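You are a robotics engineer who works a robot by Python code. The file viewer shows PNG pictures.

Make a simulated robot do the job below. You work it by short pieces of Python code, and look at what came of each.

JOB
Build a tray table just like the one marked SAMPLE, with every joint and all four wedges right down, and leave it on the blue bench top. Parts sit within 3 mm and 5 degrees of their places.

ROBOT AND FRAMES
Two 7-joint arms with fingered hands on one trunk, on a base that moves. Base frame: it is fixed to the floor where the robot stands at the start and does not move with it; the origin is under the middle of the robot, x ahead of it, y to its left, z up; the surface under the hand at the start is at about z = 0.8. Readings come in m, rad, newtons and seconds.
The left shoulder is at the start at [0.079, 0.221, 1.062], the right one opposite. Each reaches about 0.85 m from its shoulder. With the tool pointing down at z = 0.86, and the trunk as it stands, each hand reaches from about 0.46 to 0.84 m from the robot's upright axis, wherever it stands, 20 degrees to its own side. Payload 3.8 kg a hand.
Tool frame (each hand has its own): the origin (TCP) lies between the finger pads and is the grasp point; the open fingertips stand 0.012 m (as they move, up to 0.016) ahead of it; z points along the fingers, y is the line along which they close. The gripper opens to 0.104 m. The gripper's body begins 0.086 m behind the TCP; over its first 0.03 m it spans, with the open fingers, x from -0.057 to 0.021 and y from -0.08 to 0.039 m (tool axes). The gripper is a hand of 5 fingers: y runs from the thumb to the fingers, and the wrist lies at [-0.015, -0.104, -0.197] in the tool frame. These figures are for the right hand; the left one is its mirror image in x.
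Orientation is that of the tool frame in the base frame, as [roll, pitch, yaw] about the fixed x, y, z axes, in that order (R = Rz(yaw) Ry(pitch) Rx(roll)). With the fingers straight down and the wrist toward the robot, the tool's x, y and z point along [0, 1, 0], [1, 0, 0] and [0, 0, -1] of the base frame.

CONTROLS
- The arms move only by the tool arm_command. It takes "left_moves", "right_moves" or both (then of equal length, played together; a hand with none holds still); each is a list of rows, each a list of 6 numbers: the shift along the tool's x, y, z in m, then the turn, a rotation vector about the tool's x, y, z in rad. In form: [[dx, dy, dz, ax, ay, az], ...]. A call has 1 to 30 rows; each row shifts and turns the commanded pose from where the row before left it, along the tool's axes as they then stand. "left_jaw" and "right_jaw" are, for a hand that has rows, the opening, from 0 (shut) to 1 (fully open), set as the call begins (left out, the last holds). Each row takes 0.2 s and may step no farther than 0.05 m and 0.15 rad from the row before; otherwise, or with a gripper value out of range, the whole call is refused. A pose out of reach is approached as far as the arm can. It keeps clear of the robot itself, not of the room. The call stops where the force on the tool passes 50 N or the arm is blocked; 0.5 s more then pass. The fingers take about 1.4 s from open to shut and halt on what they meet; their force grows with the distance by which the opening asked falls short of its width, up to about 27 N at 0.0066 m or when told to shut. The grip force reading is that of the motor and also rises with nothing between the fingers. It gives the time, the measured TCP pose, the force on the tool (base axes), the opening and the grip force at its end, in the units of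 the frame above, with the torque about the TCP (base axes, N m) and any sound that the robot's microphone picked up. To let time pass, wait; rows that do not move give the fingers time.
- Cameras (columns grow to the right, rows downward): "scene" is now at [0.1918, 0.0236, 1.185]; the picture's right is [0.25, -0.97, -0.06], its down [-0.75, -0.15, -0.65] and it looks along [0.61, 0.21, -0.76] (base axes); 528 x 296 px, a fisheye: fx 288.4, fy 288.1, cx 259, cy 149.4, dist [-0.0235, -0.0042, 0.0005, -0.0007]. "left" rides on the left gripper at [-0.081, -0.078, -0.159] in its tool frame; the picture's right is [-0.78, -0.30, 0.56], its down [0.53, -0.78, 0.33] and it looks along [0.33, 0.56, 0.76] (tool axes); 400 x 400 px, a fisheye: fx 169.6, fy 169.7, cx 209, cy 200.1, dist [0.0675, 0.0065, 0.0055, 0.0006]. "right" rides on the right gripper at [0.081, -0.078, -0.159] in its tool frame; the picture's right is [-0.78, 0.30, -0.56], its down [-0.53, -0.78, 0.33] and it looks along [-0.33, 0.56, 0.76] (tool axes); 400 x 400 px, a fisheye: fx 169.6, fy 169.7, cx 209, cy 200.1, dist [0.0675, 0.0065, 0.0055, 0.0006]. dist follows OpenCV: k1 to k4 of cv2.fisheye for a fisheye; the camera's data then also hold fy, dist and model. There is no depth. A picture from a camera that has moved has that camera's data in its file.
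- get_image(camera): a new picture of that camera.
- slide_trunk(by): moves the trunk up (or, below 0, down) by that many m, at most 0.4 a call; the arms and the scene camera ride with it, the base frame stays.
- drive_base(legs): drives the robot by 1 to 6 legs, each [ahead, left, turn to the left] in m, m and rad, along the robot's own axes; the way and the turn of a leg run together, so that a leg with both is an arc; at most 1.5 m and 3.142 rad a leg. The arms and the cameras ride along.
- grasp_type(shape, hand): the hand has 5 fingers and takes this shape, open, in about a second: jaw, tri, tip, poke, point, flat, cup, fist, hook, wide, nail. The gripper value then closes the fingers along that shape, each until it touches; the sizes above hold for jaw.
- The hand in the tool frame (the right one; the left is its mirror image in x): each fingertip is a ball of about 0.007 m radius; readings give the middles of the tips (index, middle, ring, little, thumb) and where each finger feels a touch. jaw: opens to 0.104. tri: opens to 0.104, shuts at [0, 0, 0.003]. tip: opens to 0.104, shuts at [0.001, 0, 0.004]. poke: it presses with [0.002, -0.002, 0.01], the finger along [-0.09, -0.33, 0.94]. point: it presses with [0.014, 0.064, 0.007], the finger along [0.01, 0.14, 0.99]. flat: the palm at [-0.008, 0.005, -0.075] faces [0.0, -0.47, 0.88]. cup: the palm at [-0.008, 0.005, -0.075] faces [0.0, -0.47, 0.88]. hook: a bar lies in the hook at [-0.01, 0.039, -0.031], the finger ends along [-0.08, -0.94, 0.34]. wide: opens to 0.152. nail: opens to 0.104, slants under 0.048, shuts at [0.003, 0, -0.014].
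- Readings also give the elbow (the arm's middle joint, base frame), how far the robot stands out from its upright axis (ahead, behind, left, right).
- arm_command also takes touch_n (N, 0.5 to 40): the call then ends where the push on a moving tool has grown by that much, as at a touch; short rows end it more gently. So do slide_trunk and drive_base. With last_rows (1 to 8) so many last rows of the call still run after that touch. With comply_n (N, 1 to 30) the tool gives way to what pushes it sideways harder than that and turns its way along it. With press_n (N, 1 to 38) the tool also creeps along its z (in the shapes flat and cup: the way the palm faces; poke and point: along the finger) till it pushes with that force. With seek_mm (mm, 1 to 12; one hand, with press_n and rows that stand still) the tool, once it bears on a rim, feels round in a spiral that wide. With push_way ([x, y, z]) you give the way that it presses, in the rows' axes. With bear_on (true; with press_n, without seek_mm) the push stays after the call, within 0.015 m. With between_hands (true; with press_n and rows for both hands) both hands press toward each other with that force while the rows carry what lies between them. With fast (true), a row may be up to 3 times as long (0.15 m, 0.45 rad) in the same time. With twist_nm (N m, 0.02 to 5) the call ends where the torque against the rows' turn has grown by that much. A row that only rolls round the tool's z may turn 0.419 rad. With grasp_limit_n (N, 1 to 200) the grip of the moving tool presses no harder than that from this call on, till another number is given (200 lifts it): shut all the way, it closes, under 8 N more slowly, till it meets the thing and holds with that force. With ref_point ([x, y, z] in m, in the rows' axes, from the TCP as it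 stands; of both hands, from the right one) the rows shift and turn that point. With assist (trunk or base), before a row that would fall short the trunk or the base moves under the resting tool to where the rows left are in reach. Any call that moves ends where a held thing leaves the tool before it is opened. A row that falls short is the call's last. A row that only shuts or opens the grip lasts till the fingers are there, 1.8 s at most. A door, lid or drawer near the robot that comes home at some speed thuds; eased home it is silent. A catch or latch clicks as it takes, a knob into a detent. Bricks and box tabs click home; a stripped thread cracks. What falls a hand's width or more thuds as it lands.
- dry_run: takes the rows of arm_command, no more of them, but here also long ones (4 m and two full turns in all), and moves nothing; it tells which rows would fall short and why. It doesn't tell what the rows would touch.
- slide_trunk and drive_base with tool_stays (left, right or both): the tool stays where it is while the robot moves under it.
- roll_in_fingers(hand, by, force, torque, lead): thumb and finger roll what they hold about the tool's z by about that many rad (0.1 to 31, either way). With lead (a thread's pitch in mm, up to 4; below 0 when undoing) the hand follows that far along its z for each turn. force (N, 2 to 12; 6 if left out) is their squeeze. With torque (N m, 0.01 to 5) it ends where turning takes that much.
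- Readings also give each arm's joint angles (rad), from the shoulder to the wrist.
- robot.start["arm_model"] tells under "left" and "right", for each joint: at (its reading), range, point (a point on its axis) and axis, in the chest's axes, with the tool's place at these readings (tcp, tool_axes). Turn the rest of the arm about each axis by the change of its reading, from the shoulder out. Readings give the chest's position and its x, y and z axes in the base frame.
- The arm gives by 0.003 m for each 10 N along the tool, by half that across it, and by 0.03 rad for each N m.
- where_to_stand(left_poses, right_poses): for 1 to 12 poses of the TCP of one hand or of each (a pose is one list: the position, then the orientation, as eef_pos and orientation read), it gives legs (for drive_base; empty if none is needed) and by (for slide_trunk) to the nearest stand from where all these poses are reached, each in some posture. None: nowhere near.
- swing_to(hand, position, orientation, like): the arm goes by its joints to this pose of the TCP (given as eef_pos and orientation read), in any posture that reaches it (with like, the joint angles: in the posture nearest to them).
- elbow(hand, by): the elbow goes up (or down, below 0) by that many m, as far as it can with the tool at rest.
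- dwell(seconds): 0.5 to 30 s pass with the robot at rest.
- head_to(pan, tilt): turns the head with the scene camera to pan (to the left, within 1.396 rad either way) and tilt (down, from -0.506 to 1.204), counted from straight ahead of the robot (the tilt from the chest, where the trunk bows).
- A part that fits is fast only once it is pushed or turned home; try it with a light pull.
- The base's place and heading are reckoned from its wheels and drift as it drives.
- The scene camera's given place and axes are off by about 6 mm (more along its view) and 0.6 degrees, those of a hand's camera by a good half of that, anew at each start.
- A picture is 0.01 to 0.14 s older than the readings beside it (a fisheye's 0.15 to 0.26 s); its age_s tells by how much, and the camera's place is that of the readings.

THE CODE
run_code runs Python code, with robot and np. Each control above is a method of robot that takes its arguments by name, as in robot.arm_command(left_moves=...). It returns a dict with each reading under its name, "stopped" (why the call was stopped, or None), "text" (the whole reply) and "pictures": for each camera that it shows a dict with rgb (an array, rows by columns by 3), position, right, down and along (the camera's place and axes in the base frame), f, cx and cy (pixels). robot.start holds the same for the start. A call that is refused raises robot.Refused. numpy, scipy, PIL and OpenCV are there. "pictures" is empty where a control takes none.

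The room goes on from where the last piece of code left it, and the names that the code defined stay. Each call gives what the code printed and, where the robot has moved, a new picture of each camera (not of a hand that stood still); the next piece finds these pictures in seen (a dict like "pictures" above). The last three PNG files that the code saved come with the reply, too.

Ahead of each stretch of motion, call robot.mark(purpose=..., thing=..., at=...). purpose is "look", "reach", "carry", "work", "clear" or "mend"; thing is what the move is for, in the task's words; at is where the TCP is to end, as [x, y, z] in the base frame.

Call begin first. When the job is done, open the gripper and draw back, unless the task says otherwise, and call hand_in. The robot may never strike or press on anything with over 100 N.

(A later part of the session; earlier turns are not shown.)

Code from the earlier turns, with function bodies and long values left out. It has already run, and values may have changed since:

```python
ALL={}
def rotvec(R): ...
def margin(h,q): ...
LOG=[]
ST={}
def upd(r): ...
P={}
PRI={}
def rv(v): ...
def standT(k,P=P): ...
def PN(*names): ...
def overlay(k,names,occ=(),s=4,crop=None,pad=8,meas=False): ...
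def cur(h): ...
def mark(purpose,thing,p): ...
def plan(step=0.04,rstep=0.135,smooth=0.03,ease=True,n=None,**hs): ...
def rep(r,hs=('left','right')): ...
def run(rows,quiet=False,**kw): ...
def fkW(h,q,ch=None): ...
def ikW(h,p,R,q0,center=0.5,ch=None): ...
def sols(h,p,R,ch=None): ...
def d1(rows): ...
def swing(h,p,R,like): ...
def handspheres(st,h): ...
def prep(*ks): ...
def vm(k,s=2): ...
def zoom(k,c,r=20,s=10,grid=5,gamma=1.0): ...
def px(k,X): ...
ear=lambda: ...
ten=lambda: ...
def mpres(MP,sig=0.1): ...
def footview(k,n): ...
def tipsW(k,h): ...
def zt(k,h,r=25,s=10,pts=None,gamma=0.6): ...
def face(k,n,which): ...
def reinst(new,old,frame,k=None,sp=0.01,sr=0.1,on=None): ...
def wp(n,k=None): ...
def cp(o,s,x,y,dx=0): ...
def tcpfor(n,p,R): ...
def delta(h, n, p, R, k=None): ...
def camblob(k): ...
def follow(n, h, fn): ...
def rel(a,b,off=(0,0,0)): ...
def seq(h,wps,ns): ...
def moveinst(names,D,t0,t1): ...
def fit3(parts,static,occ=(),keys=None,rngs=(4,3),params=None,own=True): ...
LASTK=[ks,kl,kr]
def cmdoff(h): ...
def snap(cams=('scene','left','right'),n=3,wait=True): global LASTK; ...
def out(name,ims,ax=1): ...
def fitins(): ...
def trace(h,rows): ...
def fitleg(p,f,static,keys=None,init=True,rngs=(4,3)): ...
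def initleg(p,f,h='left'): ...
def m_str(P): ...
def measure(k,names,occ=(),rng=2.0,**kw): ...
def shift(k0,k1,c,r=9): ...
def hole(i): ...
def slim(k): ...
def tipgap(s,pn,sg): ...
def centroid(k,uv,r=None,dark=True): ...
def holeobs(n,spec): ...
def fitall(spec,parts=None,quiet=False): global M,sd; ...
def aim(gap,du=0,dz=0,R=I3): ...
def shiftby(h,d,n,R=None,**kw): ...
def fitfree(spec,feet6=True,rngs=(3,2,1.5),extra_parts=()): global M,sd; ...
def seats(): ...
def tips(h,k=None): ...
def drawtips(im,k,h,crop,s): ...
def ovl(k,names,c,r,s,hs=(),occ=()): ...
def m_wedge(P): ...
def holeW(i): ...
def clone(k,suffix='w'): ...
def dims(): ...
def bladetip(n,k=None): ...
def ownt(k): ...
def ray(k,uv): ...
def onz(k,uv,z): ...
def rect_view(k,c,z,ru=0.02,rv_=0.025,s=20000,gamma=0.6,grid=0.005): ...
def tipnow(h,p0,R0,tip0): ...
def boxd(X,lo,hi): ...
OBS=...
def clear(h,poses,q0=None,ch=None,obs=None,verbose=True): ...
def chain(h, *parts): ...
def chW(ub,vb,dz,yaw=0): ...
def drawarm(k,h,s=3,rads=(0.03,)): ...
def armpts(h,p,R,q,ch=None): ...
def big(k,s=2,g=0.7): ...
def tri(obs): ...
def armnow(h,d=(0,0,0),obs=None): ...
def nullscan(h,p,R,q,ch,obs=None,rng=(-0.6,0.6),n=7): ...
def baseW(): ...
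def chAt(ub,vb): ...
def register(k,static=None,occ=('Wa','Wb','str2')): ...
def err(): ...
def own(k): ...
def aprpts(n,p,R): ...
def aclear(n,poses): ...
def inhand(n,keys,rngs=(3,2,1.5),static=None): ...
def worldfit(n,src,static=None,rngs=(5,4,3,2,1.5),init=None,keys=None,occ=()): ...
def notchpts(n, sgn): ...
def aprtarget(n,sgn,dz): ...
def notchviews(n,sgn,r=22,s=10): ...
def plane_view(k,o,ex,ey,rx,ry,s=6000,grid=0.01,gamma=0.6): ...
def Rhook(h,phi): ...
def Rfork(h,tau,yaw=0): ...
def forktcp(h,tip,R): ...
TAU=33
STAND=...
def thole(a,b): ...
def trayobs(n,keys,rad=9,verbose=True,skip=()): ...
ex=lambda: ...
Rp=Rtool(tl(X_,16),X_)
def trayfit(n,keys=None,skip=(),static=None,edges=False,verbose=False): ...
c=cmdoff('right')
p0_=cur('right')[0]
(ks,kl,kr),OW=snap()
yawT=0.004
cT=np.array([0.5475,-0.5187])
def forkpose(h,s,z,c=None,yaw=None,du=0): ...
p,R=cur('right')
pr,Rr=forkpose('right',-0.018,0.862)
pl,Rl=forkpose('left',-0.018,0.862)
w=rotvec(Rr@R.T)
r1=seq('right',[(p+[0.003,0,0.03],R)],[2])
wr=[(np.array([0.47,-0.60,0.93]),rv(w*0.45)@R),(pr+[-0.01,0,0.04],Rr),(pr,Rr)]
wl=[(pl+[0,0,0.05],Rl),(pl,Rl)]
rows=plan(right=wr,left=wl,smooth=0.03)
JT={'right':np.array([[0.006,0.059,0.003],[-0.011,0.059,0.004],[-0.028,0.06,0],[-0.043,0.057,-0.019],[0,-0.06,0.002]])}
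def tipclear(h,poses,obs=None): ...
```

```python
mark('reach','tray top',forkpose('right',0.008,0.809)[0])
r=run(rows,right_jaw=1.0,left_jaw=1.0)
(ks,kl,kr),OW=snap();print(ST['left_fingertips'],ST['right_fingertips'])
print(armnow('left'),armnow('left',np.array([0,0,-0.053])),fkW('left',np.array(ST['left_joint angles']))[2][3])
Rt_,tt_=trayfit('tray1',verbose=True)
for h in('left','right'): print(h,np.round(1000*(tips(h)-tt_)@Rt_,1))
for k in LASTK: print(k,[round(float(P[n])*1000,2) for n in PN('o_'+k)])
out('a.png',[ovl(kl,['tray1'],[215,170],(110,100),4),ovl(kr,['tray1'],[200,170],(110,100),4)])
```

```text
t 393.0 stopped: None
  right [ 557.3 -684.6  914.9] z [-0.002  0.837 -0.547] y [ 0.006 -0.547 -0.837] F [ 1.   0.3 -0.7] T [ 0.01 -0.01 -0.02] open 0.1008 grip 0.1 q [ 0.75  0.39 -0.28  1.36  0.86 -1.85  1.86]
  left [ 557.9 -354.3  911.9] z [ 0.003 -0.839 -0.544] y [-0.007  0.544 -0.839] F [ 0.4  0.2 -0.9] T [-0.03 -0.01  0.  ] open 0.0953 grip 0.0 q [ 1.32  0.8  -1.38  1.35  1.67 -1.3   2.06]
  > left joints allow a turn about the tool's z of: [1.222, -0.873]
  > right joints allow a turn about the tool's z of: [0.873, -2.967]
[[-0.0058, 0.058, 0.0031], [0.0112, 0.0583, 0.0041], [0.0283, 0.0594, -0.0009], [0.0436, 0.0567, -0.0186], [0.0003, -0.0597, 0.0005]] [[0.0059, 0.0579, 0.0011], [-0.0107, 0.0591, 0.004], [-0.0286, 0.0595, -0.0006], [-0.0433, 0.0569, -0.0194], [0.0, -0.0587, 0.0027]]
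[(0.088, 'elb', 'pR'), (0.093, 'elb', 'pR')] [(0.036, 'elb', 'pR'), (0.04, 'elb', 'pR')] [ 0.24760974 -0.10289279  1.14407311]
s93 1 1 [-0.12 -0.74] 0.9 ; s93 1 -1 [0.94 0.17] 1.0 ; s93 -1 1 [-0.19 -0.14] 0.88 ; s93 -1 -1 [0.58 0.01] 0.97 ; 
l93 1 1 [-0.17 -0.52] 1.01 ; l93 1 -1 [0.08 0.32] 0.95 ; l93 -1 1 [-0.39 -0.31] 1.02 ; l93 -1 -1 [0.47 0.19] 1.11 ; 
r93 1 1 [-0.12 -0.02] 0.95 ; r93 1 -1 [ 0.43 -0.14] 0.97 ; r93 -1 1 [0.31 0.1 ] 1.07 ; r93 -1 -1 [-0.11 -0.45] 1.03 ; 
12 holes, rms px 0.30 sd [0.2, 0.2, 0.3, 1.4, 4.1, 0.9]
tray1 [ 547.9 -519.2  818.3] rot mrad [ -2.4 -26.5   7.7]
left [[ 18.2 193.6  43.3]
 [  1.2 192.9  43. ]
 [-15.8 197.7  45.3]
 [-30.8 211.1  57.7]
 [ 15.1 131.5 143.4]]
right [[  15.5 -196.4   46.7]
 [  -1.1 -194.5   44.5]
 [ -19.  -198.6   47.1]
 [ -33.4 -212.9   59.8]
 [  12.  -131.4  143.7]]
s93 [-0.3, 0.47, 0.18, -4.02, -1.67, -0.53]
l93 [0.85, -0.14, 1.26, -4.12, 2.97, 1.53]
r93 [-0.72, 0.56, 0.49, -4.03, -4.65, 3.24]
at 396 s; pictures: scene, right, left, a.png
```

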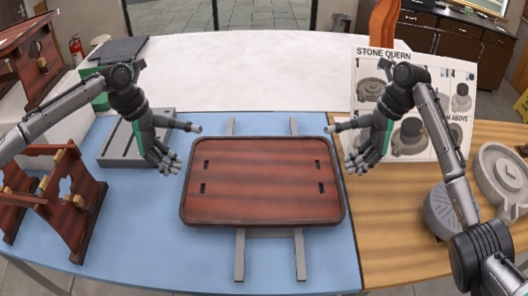

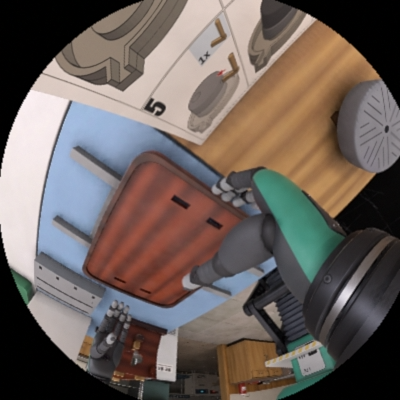

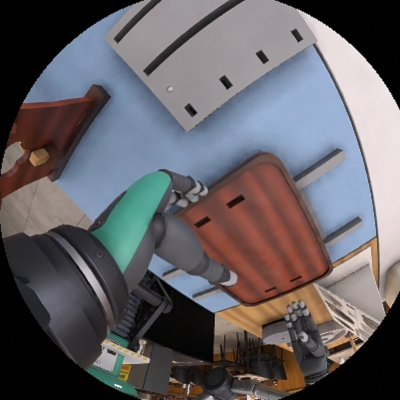

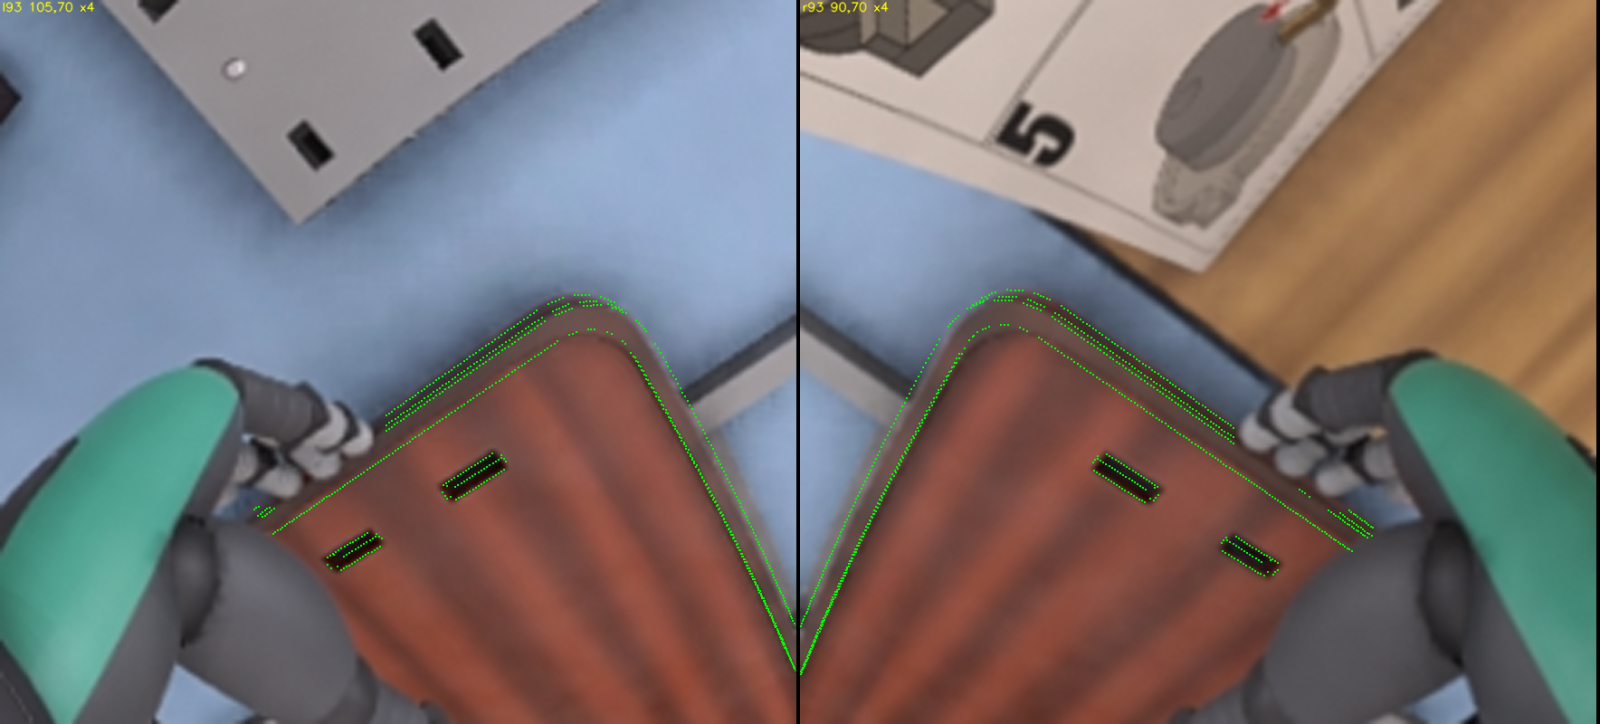

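```python
r=upd(robot.elbow(hand='right',by=0.12));rep(r,['right']);print(fkW('right',np.array(ST['right_joint angles']))[2][3])
def both(dl,dr,n,Rl=None,Rr=None,**kw):
    (pl,R1),(pr,R2)=cur('left'),cur('right')
    rows=seq('left',[(pl+np.asarray(dl),R1 if Rl is None else Rl)],[n]);rows.update(seq('right',[(pr+np.asarray(dr),R2 if Rr is None else Rr)],[n]));return run(rows,**kw)
def tiprel(h): return (tips(h)-tt_)@Rt_
d={}
for h,sg in(('left',1),('right',-1)):
    T_=tips(h);t_=tiprel(h);c=cmdoff(h)
    d[h]=np.array([-t_[[0,2],0].mean(),sg*0.190-t_[[0,2],1].mean(),0.811-T_[1,2]])-0.7*c
r=both(d['left'],d['right'],5,quiet=True)
for h in('left','right'): print(h,np.round(1000*tiprel(h)[:4],1).tolist(),np.round(tips(h)[:3,2],4),ST[h+'_contact_force'])
print(armnow('left'))
```

```text
t 399.3 stopped: None
  right [ 557.5 -684.5  915.2] z [-0.     0.837 -0.547] y [ 0.005 -0.547 -0.837] F [-0.3  0.3  0.3] T [0.   0.01 0.01] open 0.1008 grip 0.1 q [ 1.24  0.82 -1.26  1.36  1.61 -1.35  2.03]
[ 0.2414773  -0.92552337  1.13445059]
left [[16.9, 186.9, -5.7], [-0.1, 186.3, -6.0], [-17.2, 191.1, -3.7], [-32.1, 204.6, 8.6]] [0.8125 0.8118 0.8136] [0.3, -0.6, -0.4]
right [[15.7, -189.8, -6.7], [-1.0, -188.0, -8.9], [-18.8, -192.0, -6.3], [-33.3, -206.3, 6.4]] [0.8125 0.8098 0.8119] [-0.3, -0.4, -0.5]
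[(0.053, 'knuck', 'tray'), (0.054, 'knuck', 'tray')]
at 401 s; pictures: scene, right, left
```

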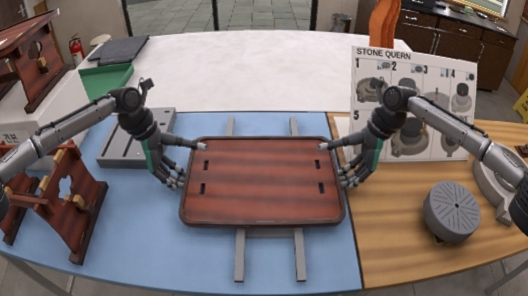

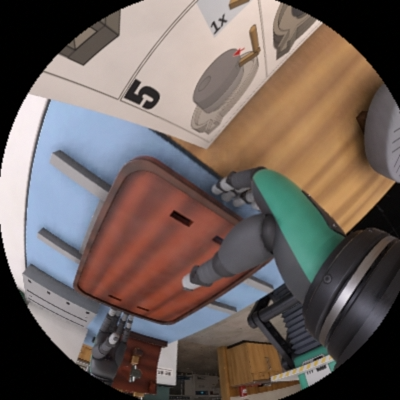

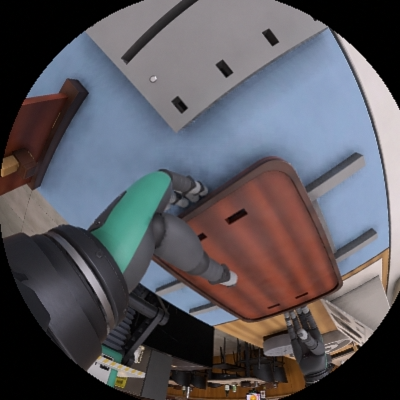

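```python
rows={}
for h,sg in(('left',1),('right',-1)):
    T_=tips(h);t_=tiprel(h);c=cmdoff(h);p,R=cur(h);print(h,c)
    dv=sg*0.171-t_[[0,2],1].mean();dz=0.8075-T_[1,2]
    rows.update(seq(h,[(p+np.array([0,dv*0.1,dz])-0.7*c,R),(p+np.array([0,dv,dz])-0.7*c,R)],[1,4]))
r=run(rows,touch_n=6)
(ks,kl,kr),OW=snap()
Rt_,tt_=trayfit('tray1')
for h in('left','right'): print(h,np.round(1000*tiprel(h)[:4],1).tolist(),np.round(tips(h)[:3,2],4),ST[h+'_mean force'],LOG[-1].get(h+'_touch'))
out('a.png',[zoom(kl,[195,195],30,8,grid=100,gamma=0.6),zoom(kr,[225,195],30,8,grid=100,gamma=0.6)]);out('b.png',[zoom(ks,[175,175],24,15,grid=100,gamma=0.6),zoom(ks,[350,175],24,15,grid=100,gamma=0.6)])
```

```text
left [-0.00081963  0.00092088 -0.0012658 ]
right [6.46895395e-04 1.28479695e-03 6.68276379e-05]
t 405.1 stopped: stopped in row 5 (left hand): the force on the tool changed by as much as was asked; the commanded pose now lies on the row's line, as far along as the tool got
  left [ 559.3 -370.7  859.2] z [ 0.008 -0.834 -0.552] y [-0.01   0.551 -0.834] F [-0.2  2.3 -0.9] T [0.06 0.03 0.04] open 0.0944 grip 0.1 q [ 1.26  0.73 -1.44  1.28  1.64 -1.21  2.05]
  right [ 559.8 -666.3  859.3] z [ 0.     0.836 -0.549] y [ 0.006 -0.549 -0.836] F [-0.5 -2.5 -0.6] T [-0.09  0.01  0.01] open 0.1038 grip 0.0 q [ 1.19  0.74 -1.31  1.28  1.58 -1.25  2.02]
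  > left_touch: [[-0.0072, 0.053, -0.0034], -, -, -, -]
  > right_touch: [[0.0064, 0.0575, -0.0004], -, -, -, -]
  > left joints allow a turn about the tool's z of: [1.222, -0.873]
  > right joints allow a turn about the tool's z of: [0.873, -1.222]
  > stopped in row 5 (left hand): the force on the tool changed by as much as was asked; the commanded pose now lies on the row's line, as far along as the tool got
8 holes, rms px 0.18 sd [0.3, 0.2, 0.3, 1.6, 4.9, 1.1]
tray1 [ 546.8 -520.7  820.8] rot mrad [ -0.2 -21.3   7.8]
left [[19.4, 179.6, -11.3], [2.0, 178.9, -13.2], [-14.4, 183.3, -12.3], [-30.2, 196.9, 1.2]] [0.8098 0.8076 0.8081] [-1.18, 2.01, -2.4] [[-0.0061, 0.0515, -0.0043], [0.0112, 0.0656, 0.007], None, None, None]
right [[17.7, -175.4, -13.0], [-0.2, -173.5, -13.1], [-17.6, -176.5, -10.9], [-32.5, -191.8, 2.1]] [0.8082 0.8077 0.8096] [0.78, -1.74, -1.82] [[0.0071, 0.0543, -0.0039], None, None, None, None]
at 408 s; pictures: scene, right, left, a.png, b.png
```

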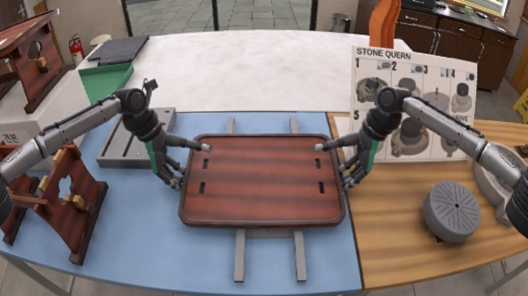

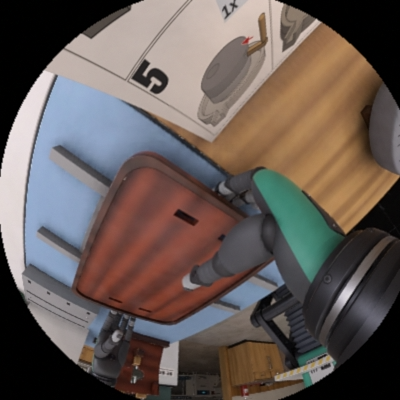

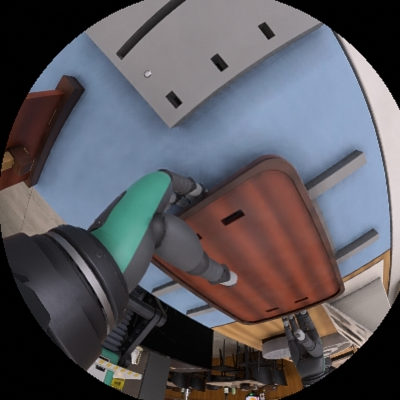

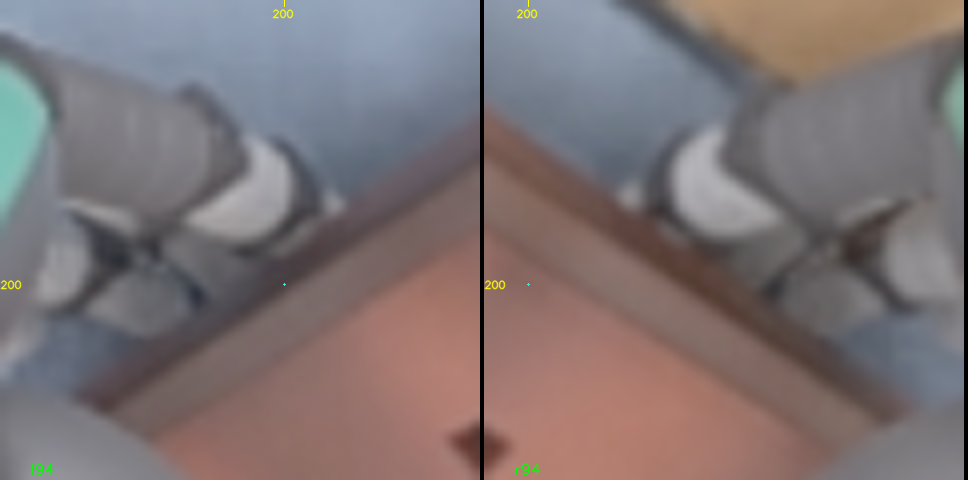

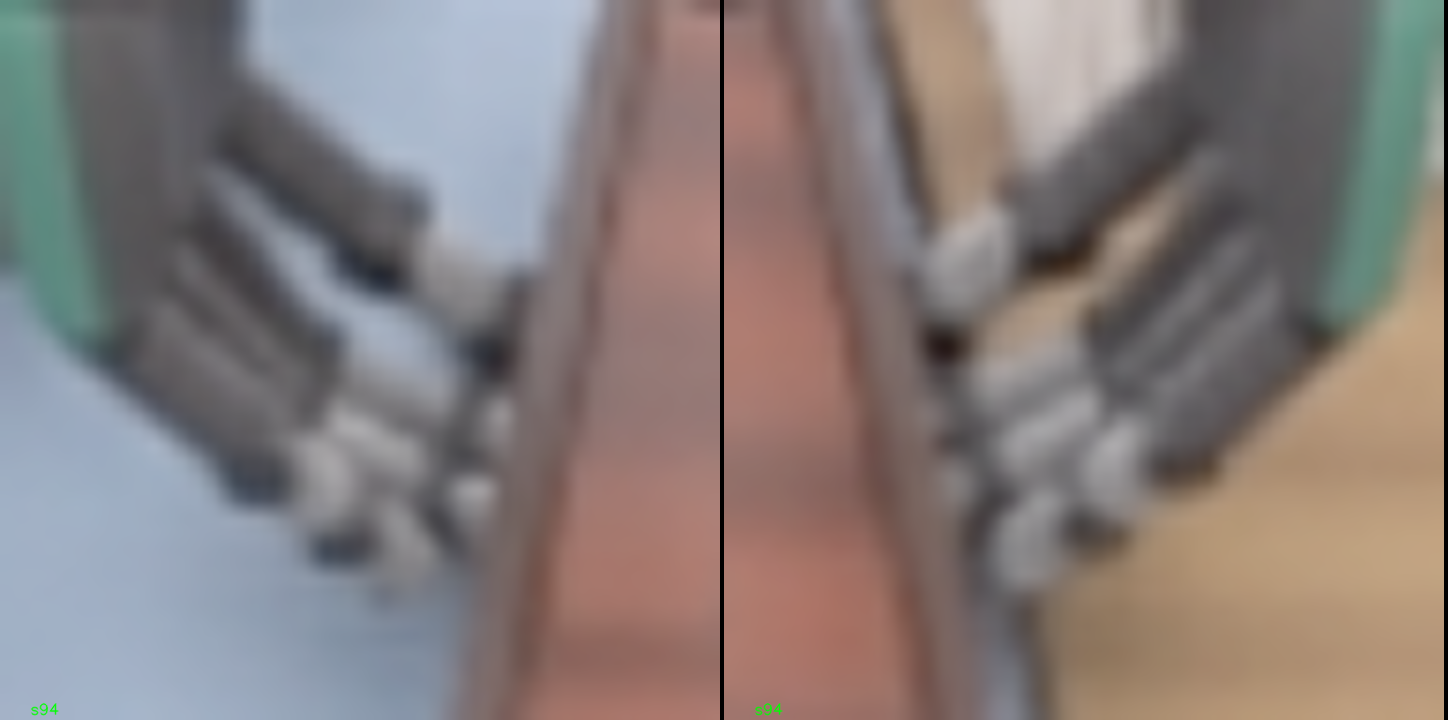

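```python
import inspect
(ks,kl,kr),OW=snap(wait=False)
print(ks,kl,kr)
out('a.png',[big(ks,2)]); out('b.png',[big(kl,2),big(kr,2)])
for h in ('left','right'): print(h,cur(h)[0], np.round(tiprel(h)*1000,1))
print({k:v for k,v in ST.items() if 'touch' in k or 'force' in k or 'torque' in k})
```

```text
s95 l95 r95
left [ 0.55911278 -0.37010877  0.8587    ] [[ 19.4 179.6 -11.3]
 [  2.  178.9 -13.2]
 [-14.4 183.3 -12.3]
 [-30.2 196.9   1.2]
 [ 15.2 117.5  87.4]]
right [ 0.55867007 -0.66519148  0.8594    ] [[  17.7 -175.4  -13. ]
 [  -0.2 -173.5  -13.1]
 [ -17.6 -176.5  -10.9]
 [ -32.5 -191.8    2.1]
 [  12.6 -110.2   86. ]]
{'left_contact_force': [-1.8, 3.2, -3.8], 'left_ft_torque': [0.0, 0.07, 0.03], 'left_grip_force': 0.0, 'right_contact_force': [1.6, -3.0, -2.0], 'right_ft_torque': [-0.07, 0.04, -0.01], 'right_grip_force': 0.0, 'left_mean force': [-1.18, 2.01, -2.4], 'right_mean force': [0.78, -1.74, -1.82], 'right_touch': [[0.0071, 0.0543, -0.0039], None, None, None, None], 'left_touch': [[-0.0061, 0.0515, -0.0043], [0.0112, 0.0656, 0.007], None, None, None]}
at 411 s; pictures: a.png, b.png
```

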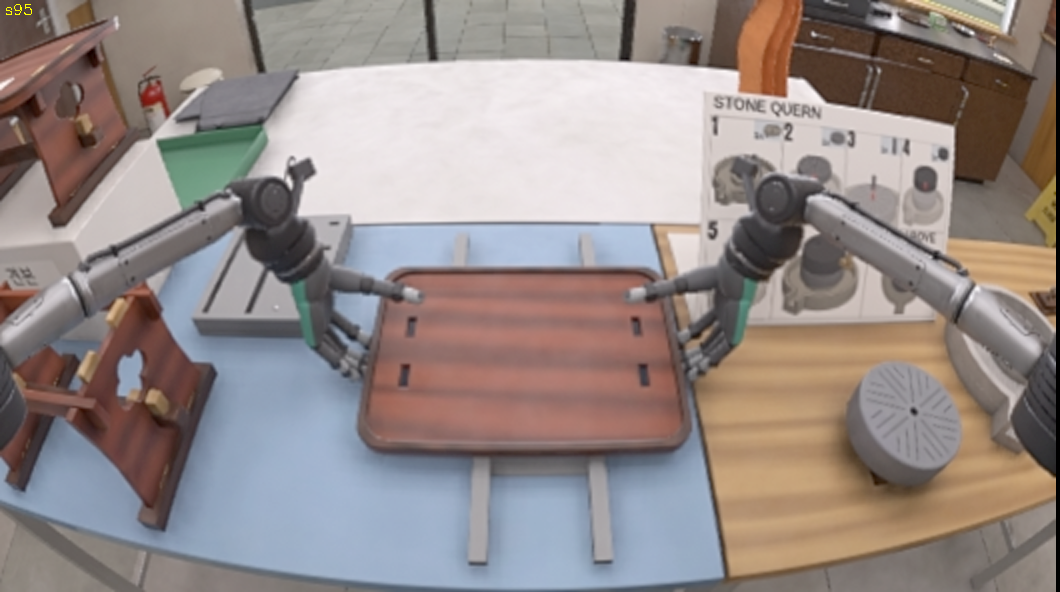

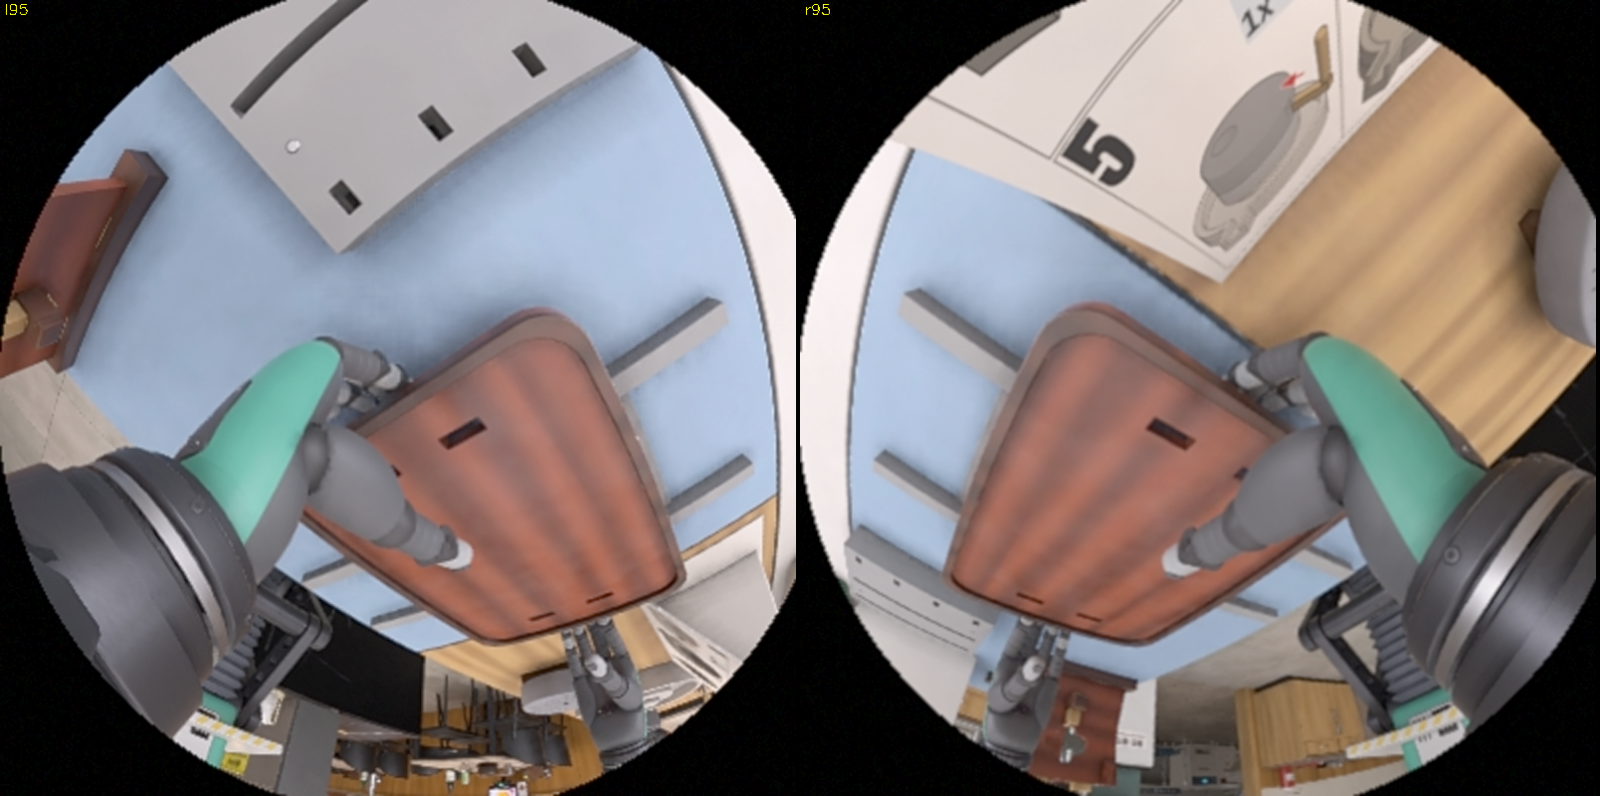

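```python
Rt_,tt_=trayfit('tray1',verbose=True)
for h in ('left','right'):
    p,R=cur(h); print(h,np.round(tiprel(h)*1000,1).tolist())
    for t in ST[h+'_touch']:
        if t is not None: print('  touch',np.round(((R@np.array(t)+p)-tt_)@Rt_*1000,1))
    print(np.round(ST[h+'_joint angles'],2), np.round(margin(h,np.array(ST[h+'_joint angles'])),2))
O2={k:v for k,v in OBS.items() if k!='tray'}
print(O2.keys())
for h in ('left','right'):
    p,R=cur(h);tip=tips(h)[1];poses=[]
    for tau in (33,28,23,18,13,8):
        R2=Rfork(h,tau,0.008);poses.append((forktcp(h,tip,R2),R2))
    print(h);clear(h,poses,obs=O2)
print([j['range'] for j in robot.start['arm_model']['right']['joints']] if 'joints' in robot.start['arm_model']['right'] else robot.start['arm_model']['right'])
```

```text
s95 1 1 [-0.43 -0.97] 1.01 ; s95 1 -1 [ 0.91 -0.28] 0.99 ; s95 -1 1 [-0.5  -0.28] 1.04 ; s95 -1 -1 [0.44 0.12] 1.1 ; 
l95 1 1 [-0.15 -0.2 ] 1.04 ; l95 -1 -1 [ 0.25 -0.05] 1.08 ; 
r95 1 -1 [ 1.04 -0.05] 0.99 ; r95 -1 1 [ 0.17 -0.04] 1.11 ; 
8 holes, rms px 0.35 sd [0.3, 0.3, 0.4, 1.6, 5.3, 1.0]
tray1 [ 546.8 -520.   823.6] rot mrad [ -0.4 -47.8   7.9]
left [[18.9, 178.9, -14.6], [1.5, 178.1, -16.0], [-14.9, 182.5, -14.7], [-30.3, 196.2, -0.7], [17.3, 116.7, 84.2]]
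  touch [ 19.2 181.5  -6.5]
  touch [  1.1 179.7 -23.7]
[ 1.26  0.73 -1.43  1.28  1.64 -1.2   2.04] [1.71 1.13 1.13 1.24 1.22 0.81 0.96]
right [[17.2, -176.1, -16.3], [-0.7, -174.2, -16.0], [-18.1, -177.3, -13.3], [-32.7, -192.5, 0.1], [14.7, -110.9, 82.8]]
  touch [  17.4 -178.3   -8.5]
[ 1.19  0.74 -1.31  1.28  1.58 -1.25  2.01] [1.78 1.14 1.25 1.24 1.28 0.76 0.99]
dict_keys(['pR', 'pL', 'sbox', 'samp', 'bench', 'rack', 'card', 'aF', 'aN', 'strR', 'card2', 'card3'])
left
[ 0.559 -0.372  0.859] clr 0.060 knuck-rack e 0.0000 marg 0.81 [ 1.26  0.73 -1.44  1.27  1.65 -1.19  2.04] elb [ 0.26 -0.12  1.13]
[ 0.559 -0.367  0.861] clr 0.054 elb-pR e 0.0000 marg 0.83 [ 1.22  0.75 -1.4   1.25  1.73 -1.17  1.95] elb [ 0.25 -0.12  1.12]
[ 0.559 -0.363  0.863] clr 0.044 elb-pR e 0.0000 marg 0.84 [ 1.17  0.76 -1.34  1.22  1.8  -1.17  1.86] elb [ 0.24 -0.11  1.11]
[ 0.559 -0.358  0.865] clr 0.032 elb-pR e 0.0000 marg 0.83 [ 1.12  0.77 -1.27  1.17  1.87 -1.17  1.77] elb [ 0.24 -0.11  1.1 ]
[ 0.559 -0.353  0.866] clr 0.019 elb-pR e 0.0000 marg 0.81 [ 1.06  0.76 -1.19  1.12  1.92 -1.2   1.68] elb [ 0.23 -0.11  1.09]
[ 0.559 -0.348  0.867] clr 0.003 fore-aF e 0.0000 marg 0.77 [ 1.    0.73 -1.09  1.05  1.97 -1.24  1.59] elb [ 0.23 -0.12  1.08]
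right
[ 0.559 -0.664  0.859] clr 0.029 cam-card e 0.0000 marg 0.78 [ 1.22  0.74 -1.37  1.27  1.62 -1.23  2.01] elb [ 0.25 -0.91  1.12]
[ 0.559 -0.669  0.861] clr 0.028 cam-card2 e 0.0000 marg 0.81 [ 1.2   0.76 -1.35  1.24  1.71 -1.2   1.92] elb [ 0.25 -0.91  1.12]
[ 0.559 -0.673  0.863] clr 0.020 cam-card2 e 0.0000 marg 0.82 [ 1.16  0.77 -1.31  1.2   1.8  -1.19  1.83] elb [ 0.24 -0.92  1.11]
[ 0.559 -0.678  0.865] clr 0.011 cam-card2 e 0.0000 marg 0.81 [ 1.11  0.77 -1.25  1.15  1.87 -1.2   1.73] elb [ 0.24 -0.92  1.1 ]
[ 0.559 -0.683  0.866] clr 0.000 cam-card2 e 0.0000 marg 0.79 [ 1.06  0.76 -1.18  1.09  1.93 -1.22  1.64] elb [ 0.23 -0.92  1.09]
[ 0.559 -0.688  0.867] clr -0.010 cam-card2 e 0.0000 marg 0.75 [ 1.    0.74 -1.09  1.02  1.98 -1.26  1.56] elb [ 0.23 -0.91  1.08]
{'at': [0.04677, 2.23175, 0.67178, 2.02231, 1.85354, -1.14773, 0.85539], 'range': [[-1.15192, 2.96706], [-0.40143, 2.56563], [-2.56563, 2.56563], [0.03491, 2.51327], [-2.86234, 2.86234], [-2.00713, 2.00713], [-3.00197, 3.00197]], 'point': [[0.0396, -0.1521, 0.0002], [0.0396, -0.2211, 0.0002], [0.0371, -0.2903, 0.0539], [0.0536, -0.4403, 0.1949], [0.1356, -0.3842, 0.2398], [0.2907, -0.2307, 0.286], [0.3335, -0.2307, 0.2514]], 'axis': [[0.0, -1.0, 0.0], [-0.9989, 0.0, -0.0471], [-0.0289, -0.7894, 0.6132], [-0.6508, 0.4805, 0.5878], [0.6953, 0.6882, 0.2072], [0.4745, -0.6561, 0.5869], [0.7777, 0.0002, -0.6286]], 'slides': [False, False, False, False, False, False, False], 'tcp': [0.4399, -0.2156, 0.12], 'tool_axes': [[0.0, 1.0, 0.0003], [0.9701, 0.0, 0.2428], [0.2428, 0.0003, -0.9701]]}
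at 411 s; pictures: none, as the robot has not moved
```

```python
print({k:np.round(v,3).tolist() for k,v in OBS.items() if 'card' in k})
print({k:round(v,4) for k,v in P.items() if k.startswith('tr') and not k.startswith('tray')}, [k for k in P if k.startswith('t_')][:20])
out('a.png',[ovl('s95',['tray1'],(263,180),(100,60),8,hs=('left','right'))])
out('b.png',[ovl('l95',['tray1'],(225,195),(65,55),6,hs=('left',)),ovl('r95',['tray1'],(190,195),(65,55),6,hs=('right',))])
out('c.png',[zoom('l95',(295,312),(50,25),8,gamma=0.6),zoom('r95',(120,315),(50,25),8,gamma=0.6)])
```

```text
{'card': [[0.7, -1.2, 0.96], [0.8, -0.738, 1.07]], 'card2': [[0.655, -1.2, 0.88], [0.8, -0.738, 0.96]], 'card3': [[0.613, -1.2, 0.8], [0.8, -0.738, 0.88]]}
{} []
at 411 s; pictures: a.png, b.png, c.png
```

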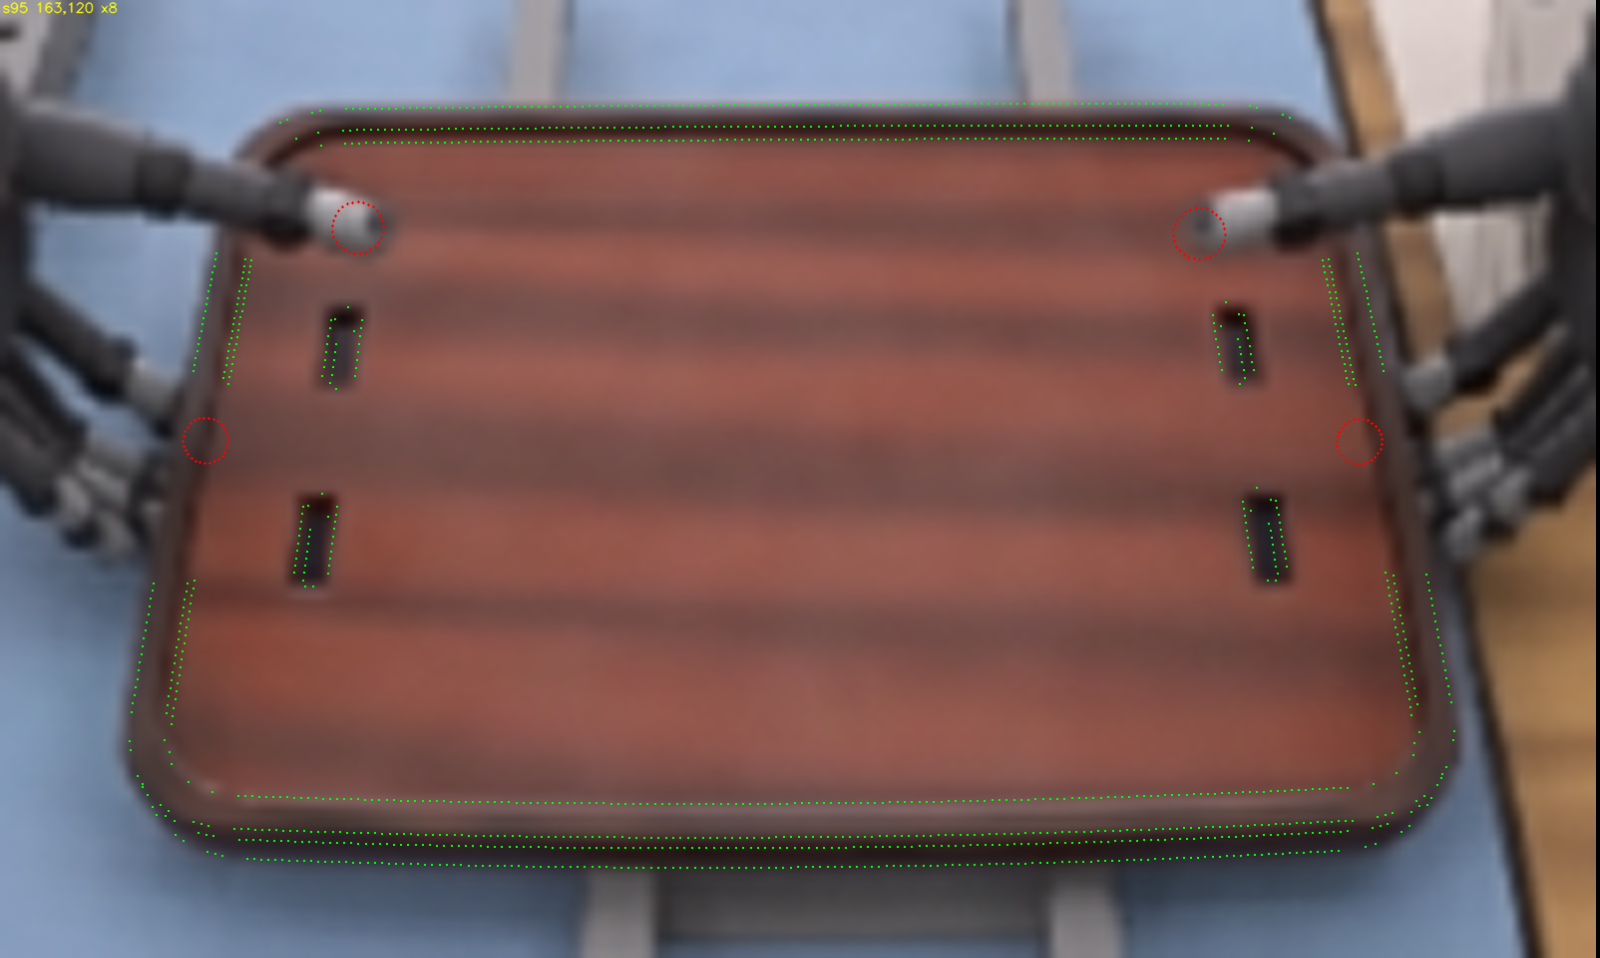

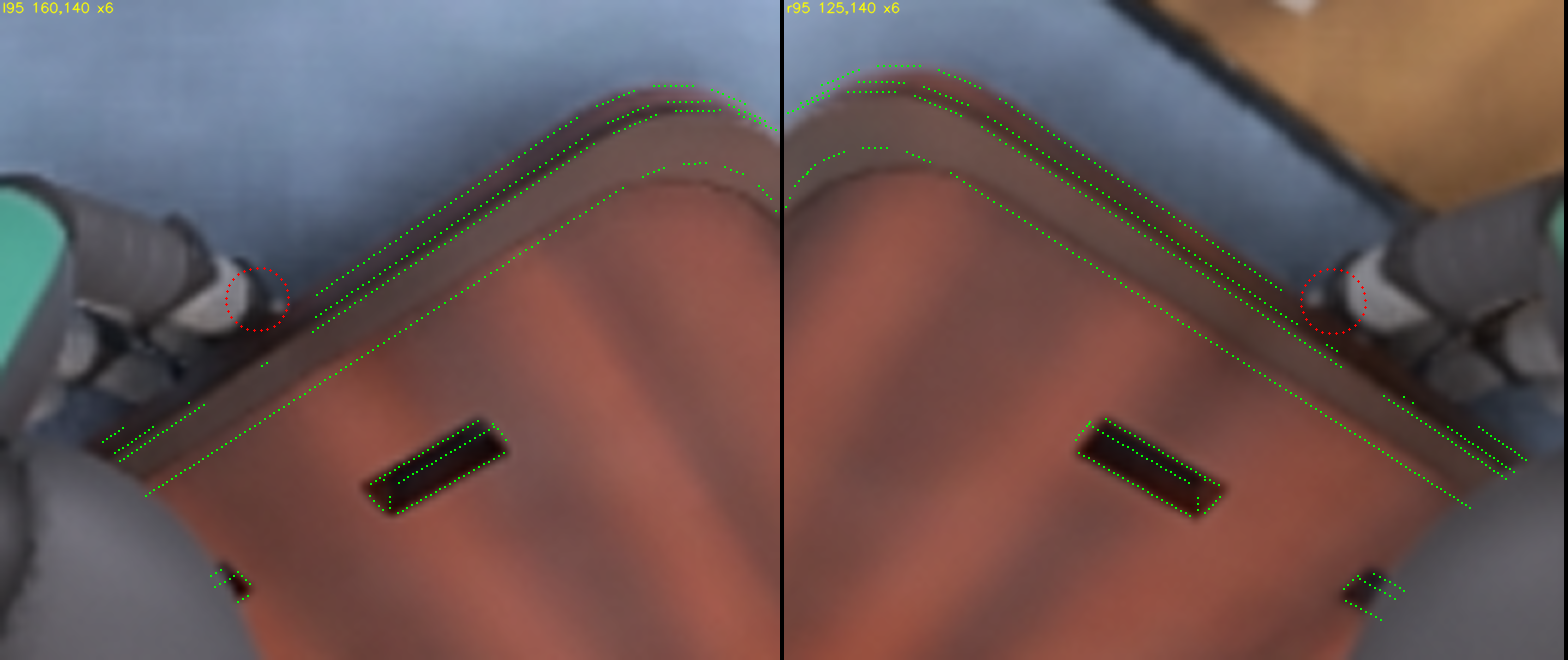

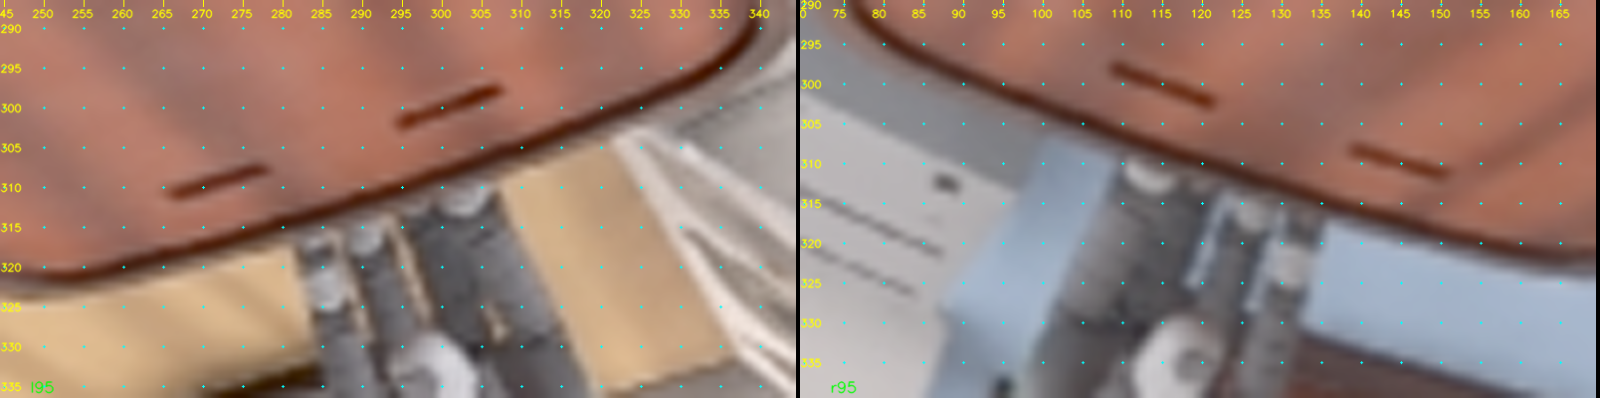

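```python
ks_=[k for k in ALL if k[0]=='l'][-5:];print(ks_)
out('a.png',[np.hstack([zoom(k,(198,192),(32,26),8,gamma=0.5,grid=10) for k in ks_[-4:-1]]),np.hstack([zoom('r'+k[1:],(222,192),(32,26),8,gamma=0.5,grid=10) for k in ks_[-4:-1]])],ax=0)
out('b.png',[zoom('l95',(198,192),(32,26),12,gamma=0.45,grid=10),zoom('r95',(222,192),(32,26),12,gamma=0.45,grid=10)])
for L in LOG[-8:]:
    print(L['time'],L['stopped'],[L.get(h+'_touch') for h in('left','right')],[L.get(h+'_contact_force') for h in('left','right')],[L.get(h+'_eef_pos') for h in('left','right')])
print(ST['left_fingertips'],ST['right_fingertips'])
```

```text
['l91', 'l92', 'l93', 'l94', 'l95']
385.3 None [None, [[0.0057, 0.0135, 0.004], [-0.0098, 0.0148, 0.0087], None, None, None]] [[-0.6, 0.6, -0.8], [3.3, 1.6, 3.0]] [[0.6053, -0.106, 1.1113], [0.5887, -0.3176, 0.8331]]
388.2 None [None, None] [[-0.1, 0.3, 0.2], [-1.0, 0.2, 0.2]] [[0.6055, -0.1062, 1.1114], [0.5906, -0.3169, 0.861]]
393.0 None [None, None] [[0.3, 0.3, -0.9], [0.8, 0.7, -0.7]] [[0.6562, -0.1143, 0.9119], [0.7889, -0.4168, 0.9149]]
393.6 None [None, None] [[0.3, 0.6, 0.6], [0.1, 0.2, -0.5]] [[0.6564, -0.1144, 0.9119], [0.789, -0.4168, 0.9149]]
399.3 None [None, None] [[-1.5, -0.4, -0.2], [-0.4, 0.2, 0.3]] [[0.657, -0.1143, 0.913], [0.789, -0.4167, 0.9152]]
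401.1 None [None, None] [[0.3, -0.6, -0.4], [-0.3, -0.4, -0.5]] [[0.659, -0.1204, 0.863], [0.7878, -0.4103, 0.8615]]
405.1 stopped in row 5 (left hand): the force on the tool changed by as much as was asked; the commanded pose now lies on the row's line, as far along as the tool got [[[-0.0072, 0.053, -0.0034], None, None, None, None], [[0.0064, 0.0575, -0.0004], None, None, None, None]] [[-1.1, 2.0, -0.9], [0.6, -2.5, -0.6]] [[0.6641, -0.1288, 0.8592], [0.7838, -0.3991, 0.8593]]
405.7 None [[[-0.0061, 0.0515, -0.0043], [0.0112, 0.0656, 0.007], None, None, None], [[0.0071, 0.0543, -0.0039], None, None, None, None]] [[-1.8, 3.2, -3.8], [1.6, -3.0, -2.0]] [[0.6637, -0.1283, 0.8587], [0.7823, -0.3985, 0.8594]]
[[-0.0062, 0.0568, 0.0023], [0.0112, 0.0583, 0.0041], [0.0276, 0.0603, 0.0001], [0.0436, 0.0567, -0.0186], [0.0003, -0.0597, 0.0005]] [[0.0072, 0.0597, 0.0022], [-0.0107, 0.0591, 0.004], [-0.0282, 0.0592, 0.0004], [-0.0433, 0.0569, -0.0194], [0.0, -0.0587, 0.0027]]
at 411 s; pictures: a.png, b.png
```

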